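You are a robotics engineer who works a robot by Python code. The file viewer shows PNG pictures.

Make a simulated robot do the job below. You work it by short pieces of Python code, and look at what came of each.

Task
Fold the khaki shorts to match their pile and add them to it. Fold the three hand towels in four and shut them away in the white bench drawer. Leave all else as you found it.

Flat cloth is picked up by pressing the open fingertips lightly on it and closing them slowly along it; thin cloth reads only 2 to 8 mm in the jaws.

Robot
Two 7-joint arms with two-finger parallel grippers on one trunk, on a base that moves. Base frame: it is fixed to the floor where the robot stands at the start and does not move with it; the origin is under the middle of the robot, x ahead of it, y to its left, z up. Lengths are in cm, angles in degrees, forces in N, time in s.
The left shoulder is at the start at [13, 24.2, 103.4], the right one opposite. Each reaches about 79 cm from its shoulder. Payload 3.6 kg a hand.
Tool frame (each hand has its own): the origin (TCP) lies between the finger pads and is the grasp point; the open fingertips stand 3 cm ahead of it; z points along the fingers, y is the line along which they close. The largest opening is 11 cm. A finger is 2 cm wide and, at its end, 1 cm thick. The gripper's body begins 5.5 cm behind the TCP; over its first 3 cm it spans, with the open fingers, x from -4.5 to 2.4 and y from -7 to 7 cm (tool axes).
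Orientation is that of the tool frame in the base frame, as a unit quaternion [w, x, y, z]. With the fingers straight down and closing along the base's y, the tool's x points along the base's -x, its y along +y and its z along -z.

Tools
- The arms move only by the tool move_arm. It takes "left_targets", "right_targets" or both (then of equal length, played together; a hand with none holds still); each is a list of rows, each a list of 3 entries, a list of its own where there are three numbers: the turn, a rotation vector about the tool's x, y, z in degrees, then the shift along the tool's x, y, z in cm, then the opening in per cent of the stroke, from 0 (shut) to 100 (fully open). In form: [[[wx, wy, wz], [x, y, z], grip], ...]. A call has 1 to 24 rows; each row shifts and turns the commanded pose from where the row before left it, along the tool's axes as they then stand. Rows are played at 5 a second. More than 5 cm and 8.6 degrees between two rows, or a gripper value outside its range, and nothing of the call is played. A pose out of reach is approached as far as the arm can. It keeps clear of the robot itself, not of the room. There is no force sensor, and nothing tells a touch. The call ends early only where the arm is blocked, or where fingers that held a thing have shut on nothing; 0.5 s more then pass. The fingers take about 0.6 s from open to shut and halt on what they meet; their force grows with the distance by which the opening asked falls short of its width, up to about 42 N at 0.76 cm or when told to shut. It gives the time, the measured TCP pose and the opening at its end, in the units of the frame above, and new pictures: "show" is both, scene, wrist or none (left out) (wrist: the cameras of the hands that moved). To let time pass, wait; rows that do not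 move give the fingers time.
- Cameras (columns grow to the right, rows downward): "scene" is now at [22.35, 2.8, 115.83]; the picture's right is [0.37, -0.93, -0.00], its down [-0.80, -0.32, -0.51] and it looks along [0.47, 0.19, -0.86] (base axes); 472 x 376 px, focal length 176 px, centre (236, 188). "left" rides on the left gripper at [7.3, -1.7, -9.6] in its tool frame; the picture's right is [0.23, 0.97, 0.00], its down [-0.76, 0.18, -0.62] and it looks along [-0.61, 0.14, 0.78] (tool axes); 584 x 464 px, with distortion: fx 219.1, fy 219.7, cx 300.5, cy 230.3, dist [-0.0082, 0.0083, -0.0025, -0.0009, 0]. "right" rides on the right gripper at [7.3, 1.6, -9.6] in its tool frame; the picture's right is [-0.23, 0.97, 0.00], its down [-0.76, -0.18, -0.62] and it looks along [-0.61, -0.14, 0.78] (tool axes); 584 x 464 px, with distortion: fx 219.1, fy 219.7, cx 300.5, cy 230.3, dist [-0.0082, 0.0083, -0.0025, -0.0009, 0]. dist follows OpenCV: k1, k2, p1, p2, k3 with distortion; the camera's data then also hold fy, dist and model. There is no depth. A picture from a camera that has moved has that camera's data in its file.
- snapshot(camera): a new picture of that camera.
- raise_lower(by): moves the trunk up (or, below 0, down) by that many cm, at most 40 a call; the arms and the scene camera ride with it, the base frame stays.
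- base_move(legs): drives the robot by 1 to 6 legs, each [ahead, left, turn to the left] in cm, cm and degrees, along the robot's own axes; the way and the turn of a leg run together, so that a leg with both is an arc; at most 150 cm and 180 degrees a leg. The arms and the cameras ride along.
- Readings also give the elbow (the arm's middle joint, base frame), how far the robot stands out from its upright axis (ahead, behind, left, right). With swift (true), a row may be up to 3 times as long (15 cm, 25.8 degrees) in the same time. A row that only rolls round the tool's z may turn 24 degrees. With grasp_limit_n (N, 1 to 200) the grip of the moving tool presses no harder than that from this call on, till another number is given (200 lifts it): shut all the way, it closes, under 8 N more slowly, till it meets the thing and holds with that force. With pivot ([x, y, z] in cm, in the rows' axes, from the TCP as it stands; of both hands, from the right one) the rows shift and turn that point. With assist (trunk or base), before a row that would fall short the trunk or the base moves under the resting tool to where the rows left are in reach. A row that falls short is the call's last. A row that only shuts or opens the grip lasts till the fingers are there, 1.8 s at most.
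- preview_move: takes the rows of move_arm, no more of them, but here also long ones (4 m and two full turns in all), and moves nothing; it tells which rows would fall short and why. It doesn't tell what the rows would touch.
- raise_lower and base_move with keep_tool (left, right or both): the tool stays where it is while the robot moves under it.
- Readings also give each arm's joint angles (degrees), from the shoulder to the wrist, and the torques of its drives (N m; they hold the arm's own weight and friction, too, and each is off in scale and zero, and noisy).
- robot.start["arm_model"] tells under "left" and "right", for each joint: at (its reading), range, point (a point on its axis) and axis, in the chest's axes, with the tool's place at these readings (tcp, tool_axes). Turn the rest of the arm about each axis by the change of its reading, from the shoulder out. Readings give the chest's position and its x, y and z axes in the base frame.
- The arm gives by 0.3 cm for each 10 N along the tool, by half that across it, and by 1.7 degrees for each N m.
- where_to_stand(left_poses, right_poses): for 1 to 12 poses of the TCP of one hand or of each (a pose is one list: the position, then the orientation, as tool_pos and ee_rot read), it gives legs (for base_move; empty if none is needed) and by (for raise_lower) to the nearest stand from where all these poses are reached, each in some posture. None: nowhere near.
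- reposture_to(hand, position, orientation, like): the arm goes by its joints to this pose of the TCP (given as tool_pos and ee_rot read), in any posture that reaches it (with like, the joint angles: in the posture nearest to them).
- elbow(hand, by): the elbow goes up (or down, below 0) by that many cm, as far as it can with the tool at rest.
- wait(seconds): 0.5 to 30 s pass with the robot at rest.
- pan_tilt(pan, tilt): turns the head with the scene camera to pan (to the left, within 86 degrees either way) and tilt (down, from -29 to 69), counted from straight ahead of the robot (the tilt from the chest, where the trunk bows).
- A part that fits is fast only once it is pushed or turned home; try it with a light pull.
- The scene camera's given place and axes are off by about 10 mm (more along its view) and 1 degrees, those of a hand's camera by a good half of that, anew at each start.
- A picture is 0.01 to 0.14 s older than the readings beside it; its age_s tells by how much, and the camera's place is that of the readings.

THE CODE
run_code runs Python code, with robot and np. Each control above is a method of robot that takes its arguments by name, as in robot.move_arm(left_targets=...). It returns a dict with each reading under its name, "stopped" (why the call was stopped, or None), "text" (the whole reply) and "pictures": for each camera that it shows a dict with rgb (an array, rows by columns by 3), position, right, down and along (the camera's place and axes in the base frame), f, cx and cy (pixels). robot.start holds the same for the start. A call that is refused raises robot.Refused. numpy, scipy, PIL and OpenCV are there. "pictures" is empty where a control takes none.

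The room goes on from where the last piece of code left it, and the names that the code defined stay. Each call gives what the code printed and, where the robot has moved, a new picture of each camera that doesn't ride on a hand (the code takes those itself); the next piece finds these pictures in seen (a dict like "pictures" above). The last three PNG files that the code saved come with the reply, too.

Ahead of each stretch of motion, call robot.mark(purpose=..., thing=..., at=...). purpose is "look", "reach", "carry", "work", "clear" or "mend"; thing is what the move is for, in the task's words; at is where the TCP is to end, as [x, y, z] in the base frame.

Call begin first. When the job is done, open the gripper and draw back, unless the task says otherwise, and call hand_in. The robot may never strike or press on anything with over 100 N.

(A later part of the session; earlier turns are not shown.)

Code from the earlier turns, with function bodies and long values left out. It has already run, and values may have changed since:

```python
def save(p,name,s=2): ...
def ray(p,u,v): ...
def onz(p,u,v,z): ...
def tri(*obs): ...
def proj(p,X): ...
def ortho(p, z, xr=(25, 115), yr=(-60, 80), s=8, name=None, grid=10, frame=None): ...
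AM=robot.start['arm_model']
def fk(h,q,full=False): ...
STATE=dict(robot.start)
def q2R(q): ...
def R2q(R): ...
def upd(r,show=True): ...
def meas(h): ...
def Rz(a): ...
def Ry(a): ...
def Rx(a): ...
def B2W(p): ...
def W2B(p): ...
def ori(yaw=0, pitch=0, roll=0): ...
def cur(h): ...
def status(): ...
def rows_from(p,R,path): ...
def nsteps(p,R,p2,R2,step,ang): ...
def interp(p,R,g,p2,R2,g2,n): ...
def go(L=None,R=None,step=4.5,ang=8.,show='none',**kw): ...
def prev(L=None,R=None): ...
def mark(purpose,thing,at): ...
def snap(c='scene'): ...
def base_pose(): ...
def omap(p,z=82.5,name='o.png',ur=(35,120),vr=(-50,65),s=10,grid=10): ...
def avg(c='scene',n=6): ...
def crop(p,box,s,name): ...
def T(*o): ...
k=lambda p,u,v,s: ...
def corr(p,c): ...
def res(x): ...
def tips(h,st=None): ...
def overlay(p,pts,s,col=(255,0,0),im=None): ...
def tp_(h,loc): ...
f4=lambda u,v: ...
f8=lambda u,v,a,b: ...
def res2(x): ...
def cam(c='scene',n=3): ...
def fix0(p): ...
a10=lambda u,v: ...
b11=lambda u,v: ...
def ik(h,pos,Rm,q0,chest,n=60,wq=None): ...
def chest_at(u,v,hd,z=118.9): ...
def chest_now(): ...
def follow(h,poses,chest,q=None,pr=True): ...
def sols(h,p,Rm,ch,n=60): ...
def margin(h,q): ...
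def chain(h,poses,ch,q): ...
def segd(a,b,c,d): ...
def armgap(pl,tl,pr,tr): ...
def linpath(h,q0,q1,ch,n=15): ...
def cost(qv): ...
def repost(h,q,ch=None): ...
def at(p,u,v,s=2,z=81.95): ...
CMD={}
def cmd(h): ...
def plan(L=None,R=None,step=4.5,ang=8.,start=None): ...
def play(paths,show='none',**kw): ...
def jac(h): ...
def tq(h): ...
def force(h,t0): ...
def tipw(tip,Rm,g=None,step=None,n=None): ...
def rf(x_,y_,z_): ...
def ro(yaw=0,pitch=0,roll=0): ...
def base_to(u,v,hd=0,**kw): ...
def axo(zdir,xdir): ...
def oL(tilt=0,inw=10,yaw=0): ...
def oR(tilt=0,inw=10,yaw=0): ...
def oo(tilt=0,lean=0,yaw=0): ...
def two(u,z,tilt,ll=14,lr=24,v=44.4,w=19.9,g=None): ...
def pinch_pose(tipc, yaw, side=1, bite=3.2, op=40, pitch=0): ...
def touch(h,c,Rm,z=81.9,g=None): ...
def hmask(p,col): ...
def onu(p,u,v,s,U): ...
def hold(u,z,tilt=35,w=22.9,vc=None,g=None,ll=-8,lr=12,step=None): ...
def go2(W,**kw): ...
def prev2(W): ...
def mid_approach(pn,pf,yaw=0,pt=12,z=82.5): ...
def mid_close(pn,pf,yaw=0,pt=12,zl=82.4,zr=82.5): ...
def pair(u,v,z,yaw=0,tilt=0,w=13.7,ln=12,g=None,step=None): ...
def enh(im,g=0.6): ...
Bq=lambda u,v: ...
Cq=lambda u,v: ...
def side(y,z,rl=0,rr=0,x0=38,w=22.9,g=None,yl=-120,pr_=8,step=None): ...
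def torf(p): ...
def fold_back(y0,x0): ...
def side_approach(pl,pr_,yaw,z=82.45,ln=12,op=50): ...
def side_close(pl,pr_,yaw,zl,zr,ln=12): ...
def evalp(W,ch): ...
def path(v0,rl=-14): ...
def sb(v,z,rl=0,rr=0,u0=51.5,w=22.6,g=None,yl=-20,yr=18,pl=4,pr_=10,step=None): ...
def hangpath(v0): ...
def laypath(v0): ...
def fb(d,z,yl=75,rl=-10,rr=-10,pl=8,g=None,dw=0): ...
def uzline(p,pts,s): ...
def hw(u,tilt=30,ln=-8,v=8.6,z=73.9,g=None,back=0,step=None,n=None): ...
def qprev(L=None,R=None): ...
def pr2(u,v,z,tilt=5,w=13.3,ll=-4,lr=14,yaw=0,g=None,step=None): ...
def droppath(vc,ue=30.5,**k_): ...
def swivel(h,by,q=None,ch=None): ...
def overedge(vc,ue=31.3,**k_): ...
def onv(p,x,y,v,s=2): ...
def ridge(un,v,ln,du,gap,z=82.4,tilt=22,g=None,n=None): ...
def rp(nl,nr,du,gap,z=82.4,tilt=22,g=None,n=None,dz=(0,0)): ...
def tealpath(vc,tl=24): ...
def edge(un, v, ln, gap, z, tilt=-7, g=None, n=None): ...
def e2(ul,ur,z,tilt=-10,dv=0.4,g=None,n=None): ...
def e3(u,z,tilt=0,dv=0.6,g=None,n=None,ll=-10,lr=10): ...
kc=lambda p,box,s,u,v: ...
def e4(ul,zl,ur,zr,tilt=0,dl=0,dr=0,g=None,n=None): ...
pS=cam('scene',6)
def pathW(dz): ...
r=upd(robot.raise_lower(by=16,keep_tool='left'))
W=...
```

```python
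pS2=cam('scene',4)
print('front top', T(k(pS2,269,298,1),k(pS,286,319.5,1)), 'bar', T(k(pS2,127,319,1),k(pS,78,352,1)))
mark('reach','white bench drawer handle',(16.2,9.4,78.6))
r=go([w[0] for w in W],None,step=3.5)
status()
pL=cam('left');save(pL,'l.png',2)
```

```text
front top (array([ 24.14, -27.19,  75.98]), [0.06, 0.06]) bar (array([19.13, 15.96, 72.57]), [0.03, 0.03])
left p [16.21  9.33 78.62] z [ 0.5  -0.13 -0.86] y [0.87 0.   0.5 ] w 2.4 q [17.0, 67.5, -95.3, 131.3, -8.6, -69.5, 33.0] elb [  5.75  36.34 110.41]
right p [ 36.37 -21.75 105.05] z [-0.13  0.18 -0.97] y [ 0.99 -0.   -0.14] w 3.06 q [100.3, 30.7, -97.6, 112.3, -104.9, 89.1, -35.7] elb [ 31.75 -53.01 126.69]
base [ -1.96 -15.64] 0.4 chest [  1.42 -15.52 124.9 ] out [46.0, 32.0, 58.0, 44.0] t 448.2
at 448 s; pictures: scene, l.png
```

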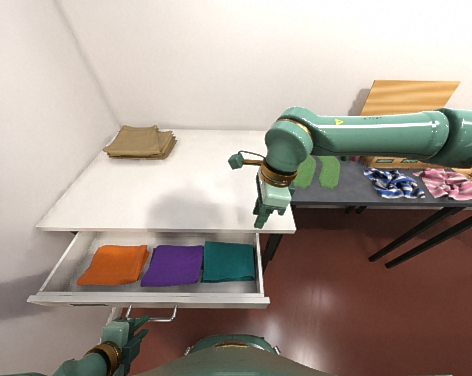

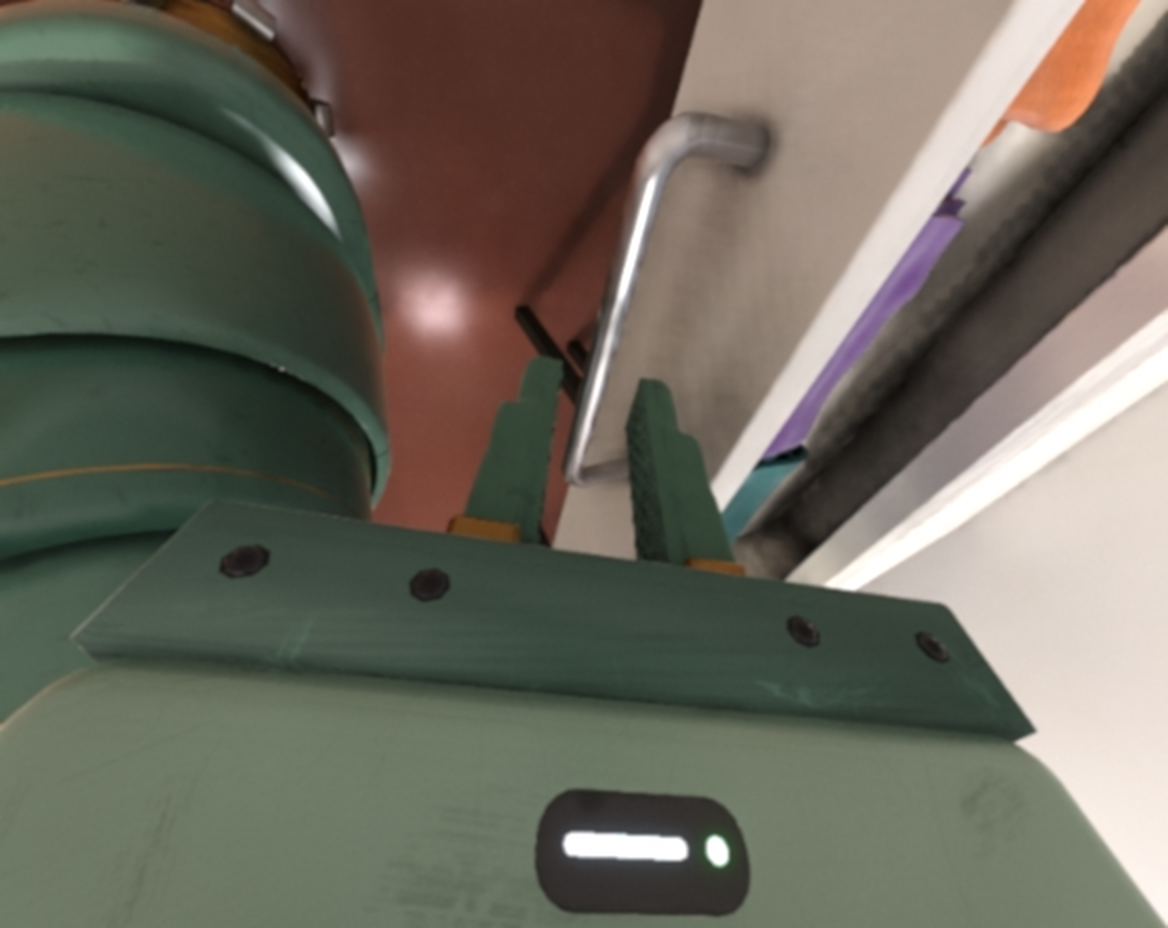

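```python
print(at(pL,622,290,2,73.9),at(pL,590,410,2,73.9))
mark('reach','white bench drawer handle',(18.3,8.8,74.9))
go([hw(18.9,step=2.2),(None,None,0,None,1)],None)
status();t0=tq('left')
if 0.5<STATE['left_'+[k_ for k_ in STATE if k_.startswith('left_') and ('open' in k_ or 'grip' in k_)][0][5:]]<1.6:
    mark('work','white bench drawer',(40.2,8.8,74.9))
    r=go([hw(20.4,step=1.5),hw(38,step=3),hw(40.8,step=1.5)],None)
    print(r['stopped']);status();print(force('left',t0))
    pL=cam('left');save(pL,'l.png',2)
```

```text
[19.25 11.21 73.9 ] [19.32  5.98 73.9 ]
left p [18.49  8.73 75.09] z [ 0.5  -0.13 -0.86] y [0.86 0.   0.5 ] w 0.97 q [18.6, 62.2, -93.9, 122.8, -7.6, -65.2, 31.7] elb [  6.85  34.87 107.99]
right p [ 36.38 -21.76 105.03] z [-0.13  0.18 -0.97] y [ 0.99 -0.   -0.14] w 3.06 q [100.3, 30.7, -97.6, 112.3, -104.9, 89.1, -35.7] elb [ 31.75 -53.01 126.69]
base [ -1.95 -15.65] 0.4 chest [  1.44 -15.54 124.9 ] out [47.0, 32.0, 57.0, 44.0] t 449.5
left off by [-0.61 -0.26  0.09]
None
left p [39.62  8.5  74.98] z [ 0.48 -0.14 -0.87] y [ 0.87 -0.    0.49] w 0.97 q [47.9, 50.8, -94.1, 100.0, 27.2, -48.0, 5.3] elb [ 17.91  31.07 108.3 ]
right p [ 36.3  -21.82 105.09] z [-0.13  0.18 -0.97] y [ 0.99 -0.   -0.14] w 3.06 q [100.3, 30.7, -97.5, 112.3, -104.9, 89.1, -35.7] elb [ 31.75 -53.01 126.69]
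base [ -1.95 -15.65] 0.4 chest [  1.34 -15.56 124.9 ] out [46.0, 32.0, 53.0, 44.0] t 451.8
[-28.5   -2.18   1.82]
at 452 s; pictures: scene, l.png
```

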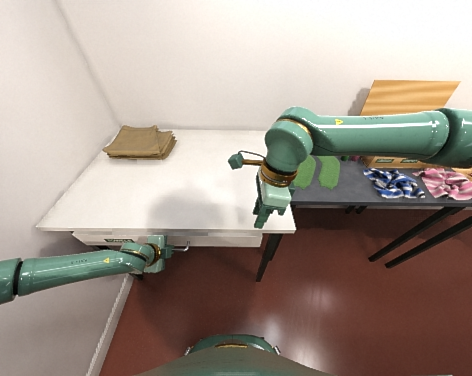

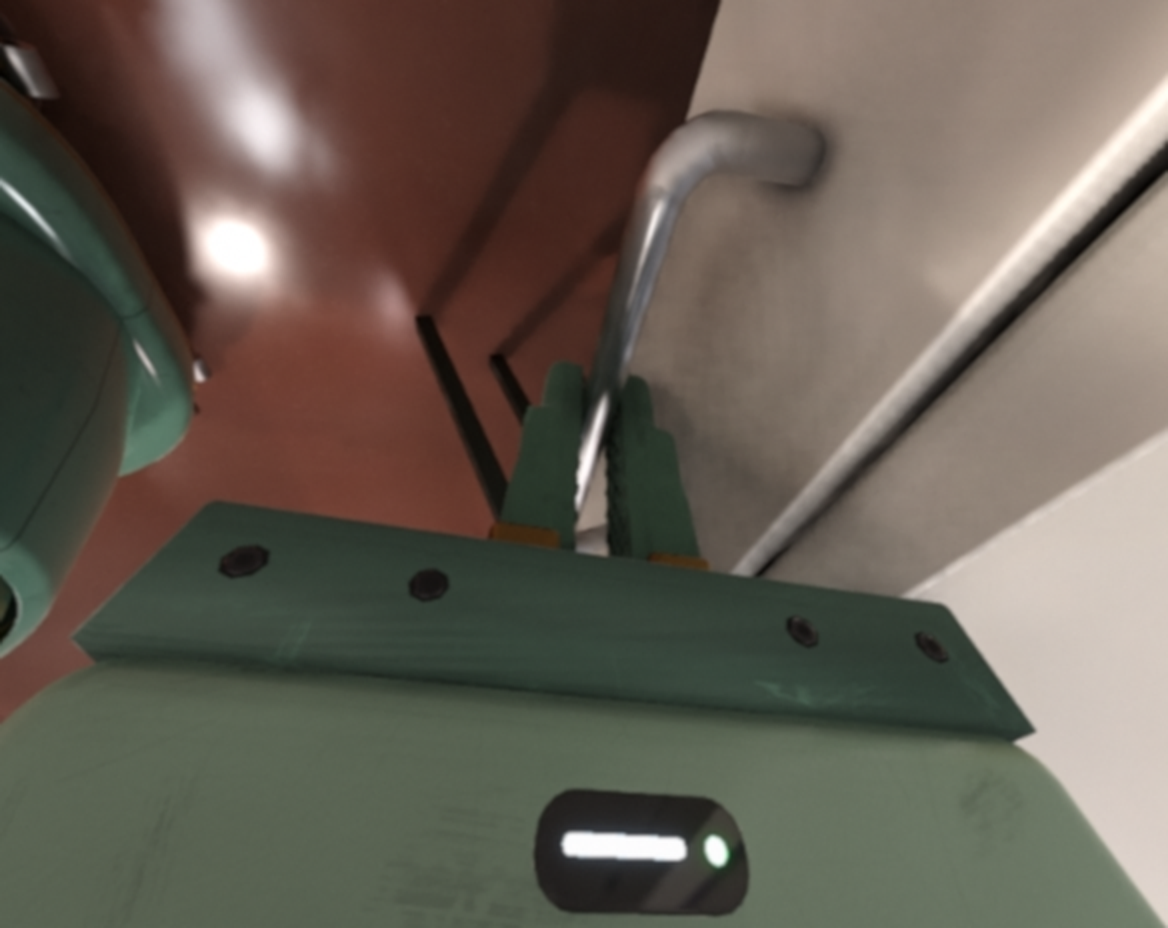

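```python
t0=tq('left')
mark('work','white bench drawer',(41.6,8.8,74.9))
r=go([hw(42.7,step=0.7)],None);print(r['stopped']);p1=W2B(STATE['left_tool_pos']) if 'left_tool_pos' in STATE else None
print(p1,force('left',t0))
if r['stopped'] is None and np.linalg.norm(force('left',t0))<20:
    r=go([hw(43.2,step=0.3)],None);print(r['stopped'],force('left',t0))
status()
pL=cam('left');save(pL,'l.png',2)
```

```text
left off by [-0.7  -0.27  0.1 ]
None
[41.43  8.49 74.99] [-4.9   0.95  2.49]
left off by [-1.2  -0.27  0.1 ]
None [-14.86   1.44   4.35]
left p [41.43  8.49 74.99] z [ 0.48 -0.14 -0.86] y [0.87 0.   0.49] w 0.97 q [49.9, 49.0, -94.4, 96.4, 30.1, -46.1, 2.4] elb [ 18.89  30.29 108.31]
right p [ 36.16 -21.8  105.13] z [-0.13  0.18 -0.97] y [ 0.99 -0.   -0.14] w 3.06 q [100.3, 30.7, -97.5, 112.3, -104.9, 89.1, -35.7] elb [ 31.75 -53.01 126.69]
base [ -1.97 -15.64] 0.4 chest [  1.18 -15.57 124.9 ] out [47.0, 32.0, 53.0, 44.0] t 453.3
at 453 s; pictures: scene, l.png
```

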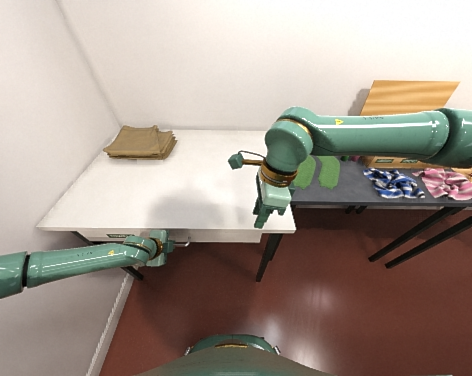

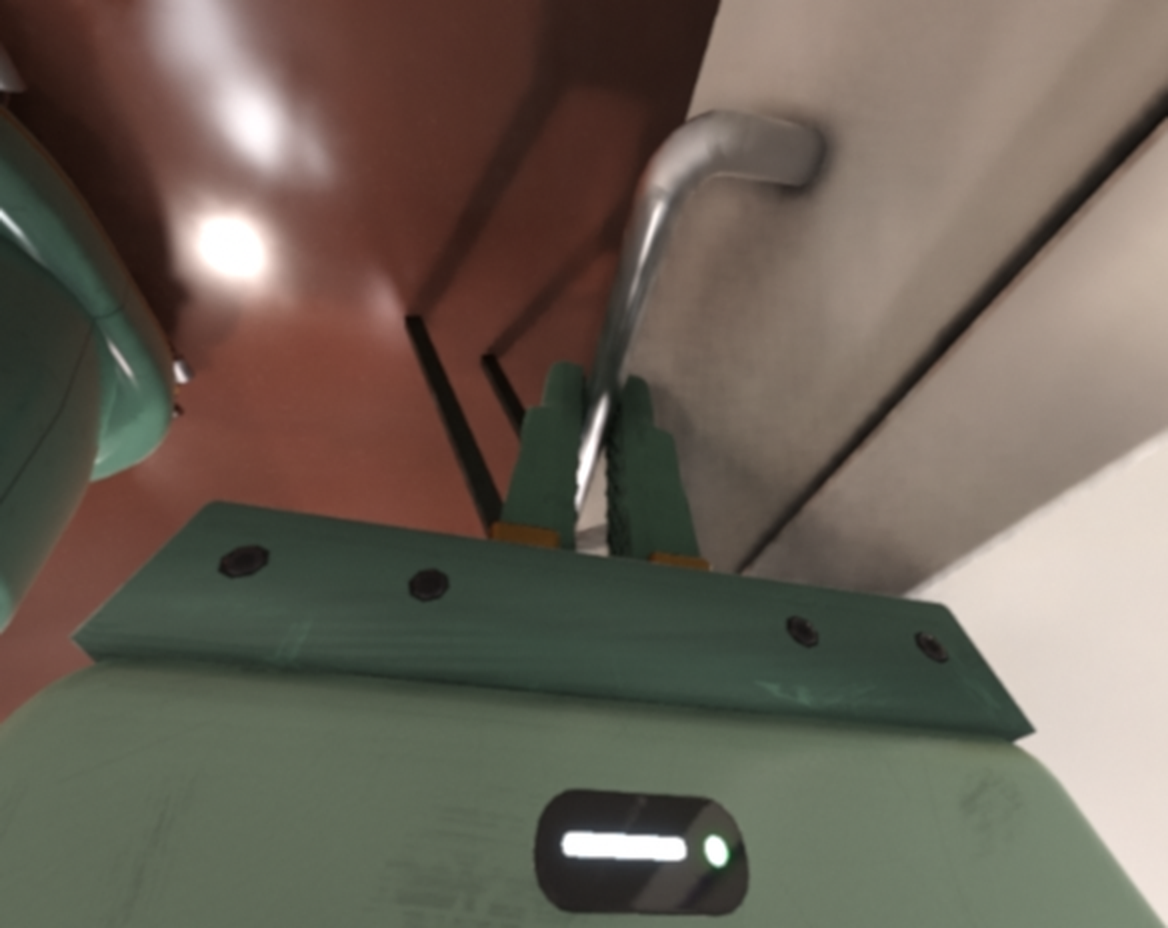

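```python
L1=[hw(42.05,v=8.4,step=1.2),(None,None,22,None,1)]
L2=[hw(42.05,v=8.4,back=4.5,step=2.3),tipw((31,13,82),oo(25,-8),100)]
R2=[tipw((35,-23,101),oo(-6,10),50),tipw((31,-32,94),oo(0,8),100)]
r=prev(L1[:1]+L2,None); r2=prev(None,R2)
if 'every row' in r['text']:
    mark('clear','white bench drawer',(29.7,13.4,84.7))
    go(L1,None)
    go(L2,[(None,None,None,None,2),(None,None,100,None,2)],step=3.5)
    status()
    pS=cam('scene',5);pL=cam('left');pR=cam('right')
    save(pS,'s.png',2);save(pL,'l.png',2);enh(crop(pS,(85,110,195,175),9,'c.png'),1.0).save('c.png')
```

```text
every row is in reach
every row is in reach
left off by [0.37 0.18 0.21]
left off by [ 1.02  0.19 -0.07]
left p [30.76 13.6  84.62] z [ 0.43 -0.14 -0.89] y [0.9  0.   0.44] w 10.98 q [48.0, 74.7, -93.0, 129.4, 32.9, -56.0, 5.2] elb [ 10.56  37.93 116.4 ]
right p [ 36.45 -21.79 105.02] z [-0.14  0.18 -0.97] y [ 0.99 -0.   -0.14] w 11.0 q [100.3, 30.7, -97.5, 112.1, -104.7, 89.2, -36.0] elb [ 31.71 -53.11 126.59]
base [ -1.95 -15.65] 0.4 chest [  1.47 -15.51 124.87] out [47.0, 32.0, 60.0, 44.0] t 455.8
at 456 s; pictures: scene, s.png, l.png, c.png
```

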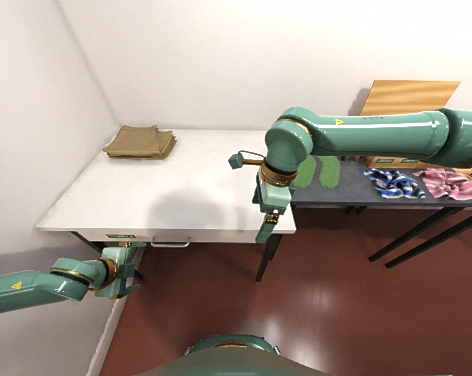

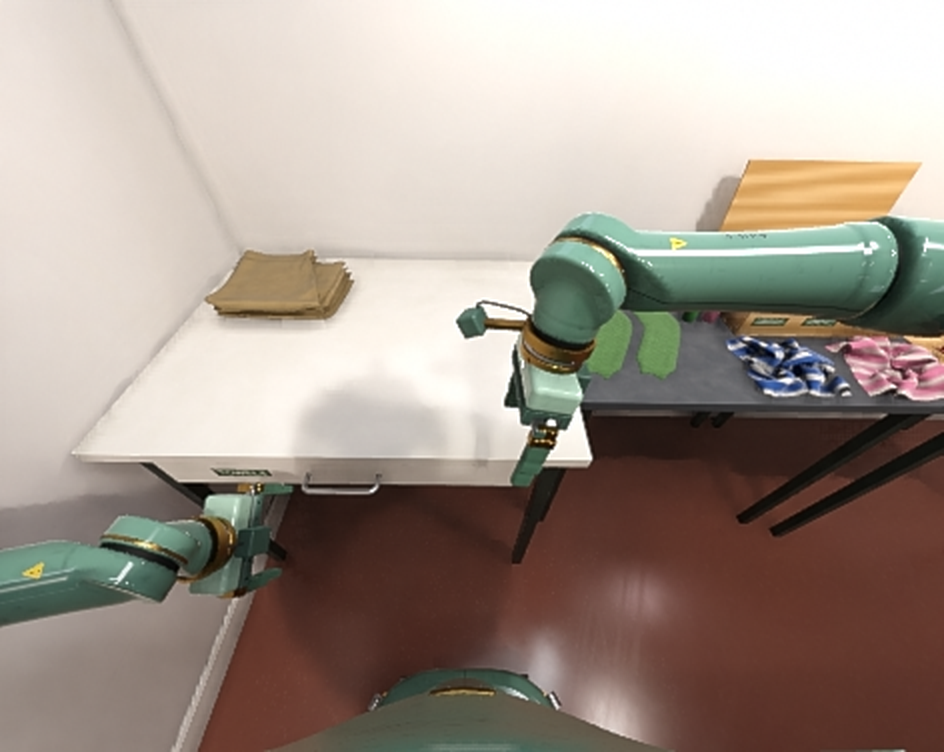

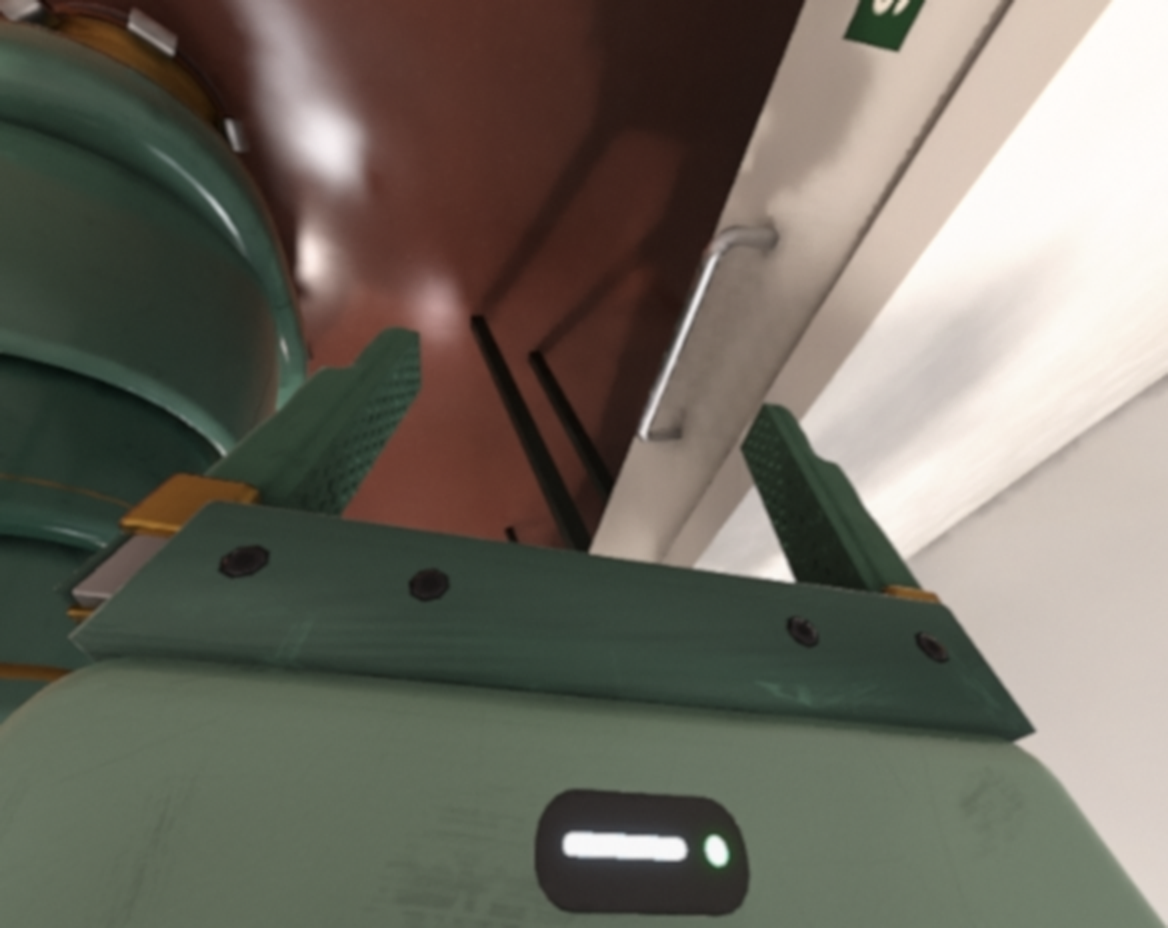

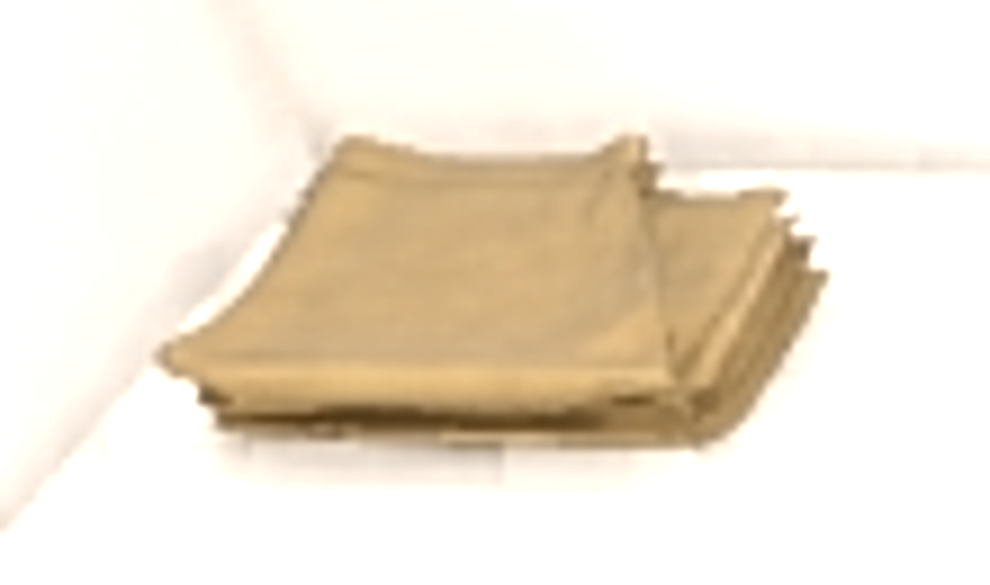

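```python
print('bar',at(pL,692,315,2,73.9),at(pL,660,395,2,73.9), 'post foot',at(pL,776,237,2,73.9))
print('bar scene',at(pS,340,491,2,73.9))
enh(crop(pS,(30,215,310,265),4,'c.png'),1.2).save('c.png');save(pR,'r.png',2)
```

```text
bar [42.2  10.99 73.9 ] [42.28  5.22 73.9 ] post foot [45.62 15.43 73.9 ]
bar scene [41.85  8.47 73.9 ]
at 456 s; pictures: c.png, r.png
```

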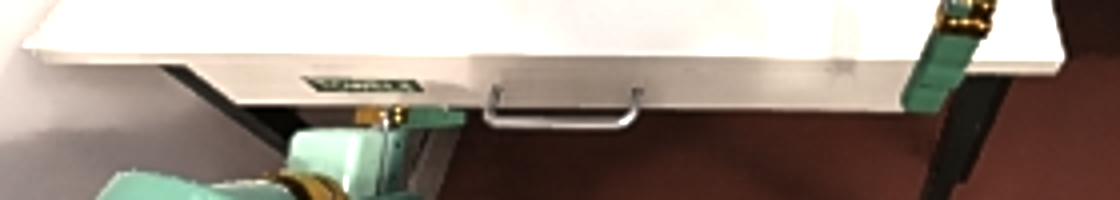

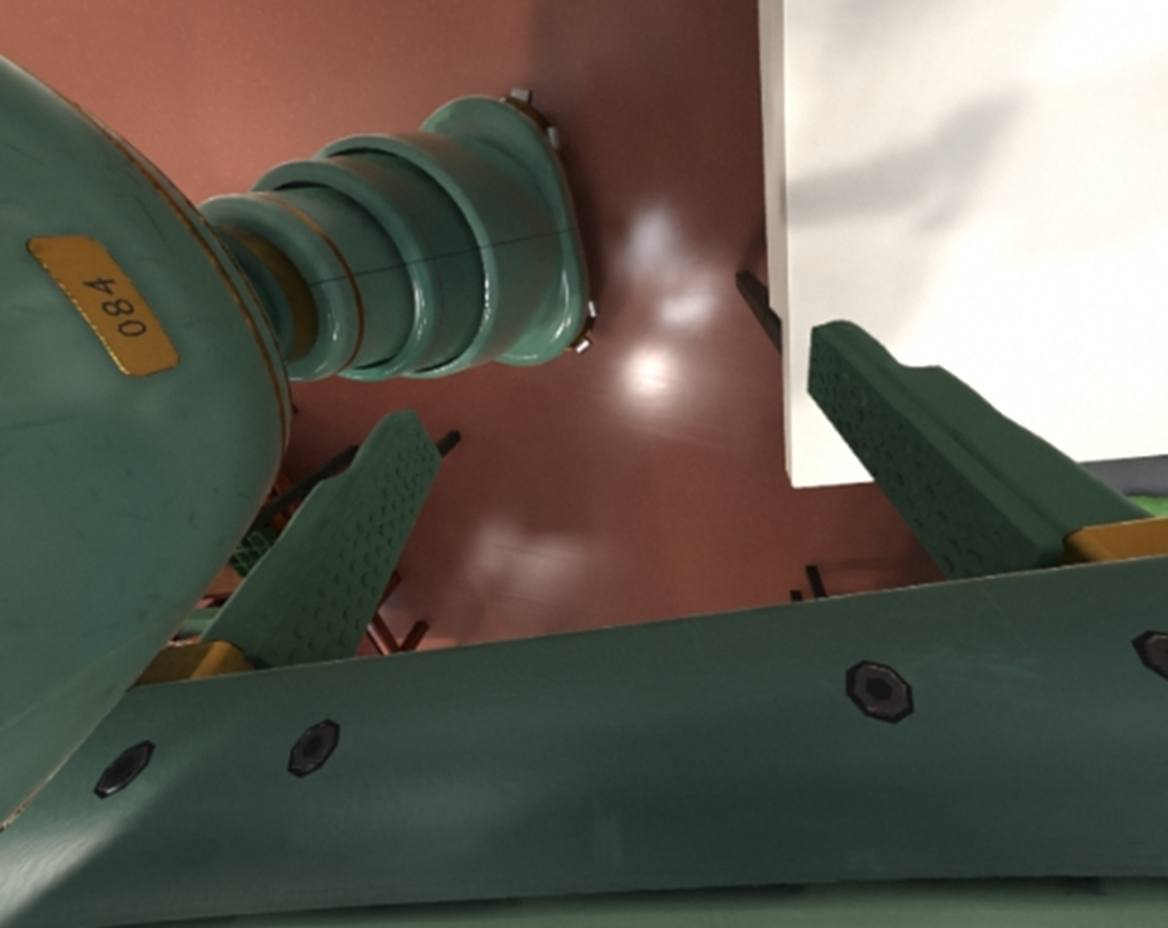

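Request:
hand_in()

```text
Handed in.
```

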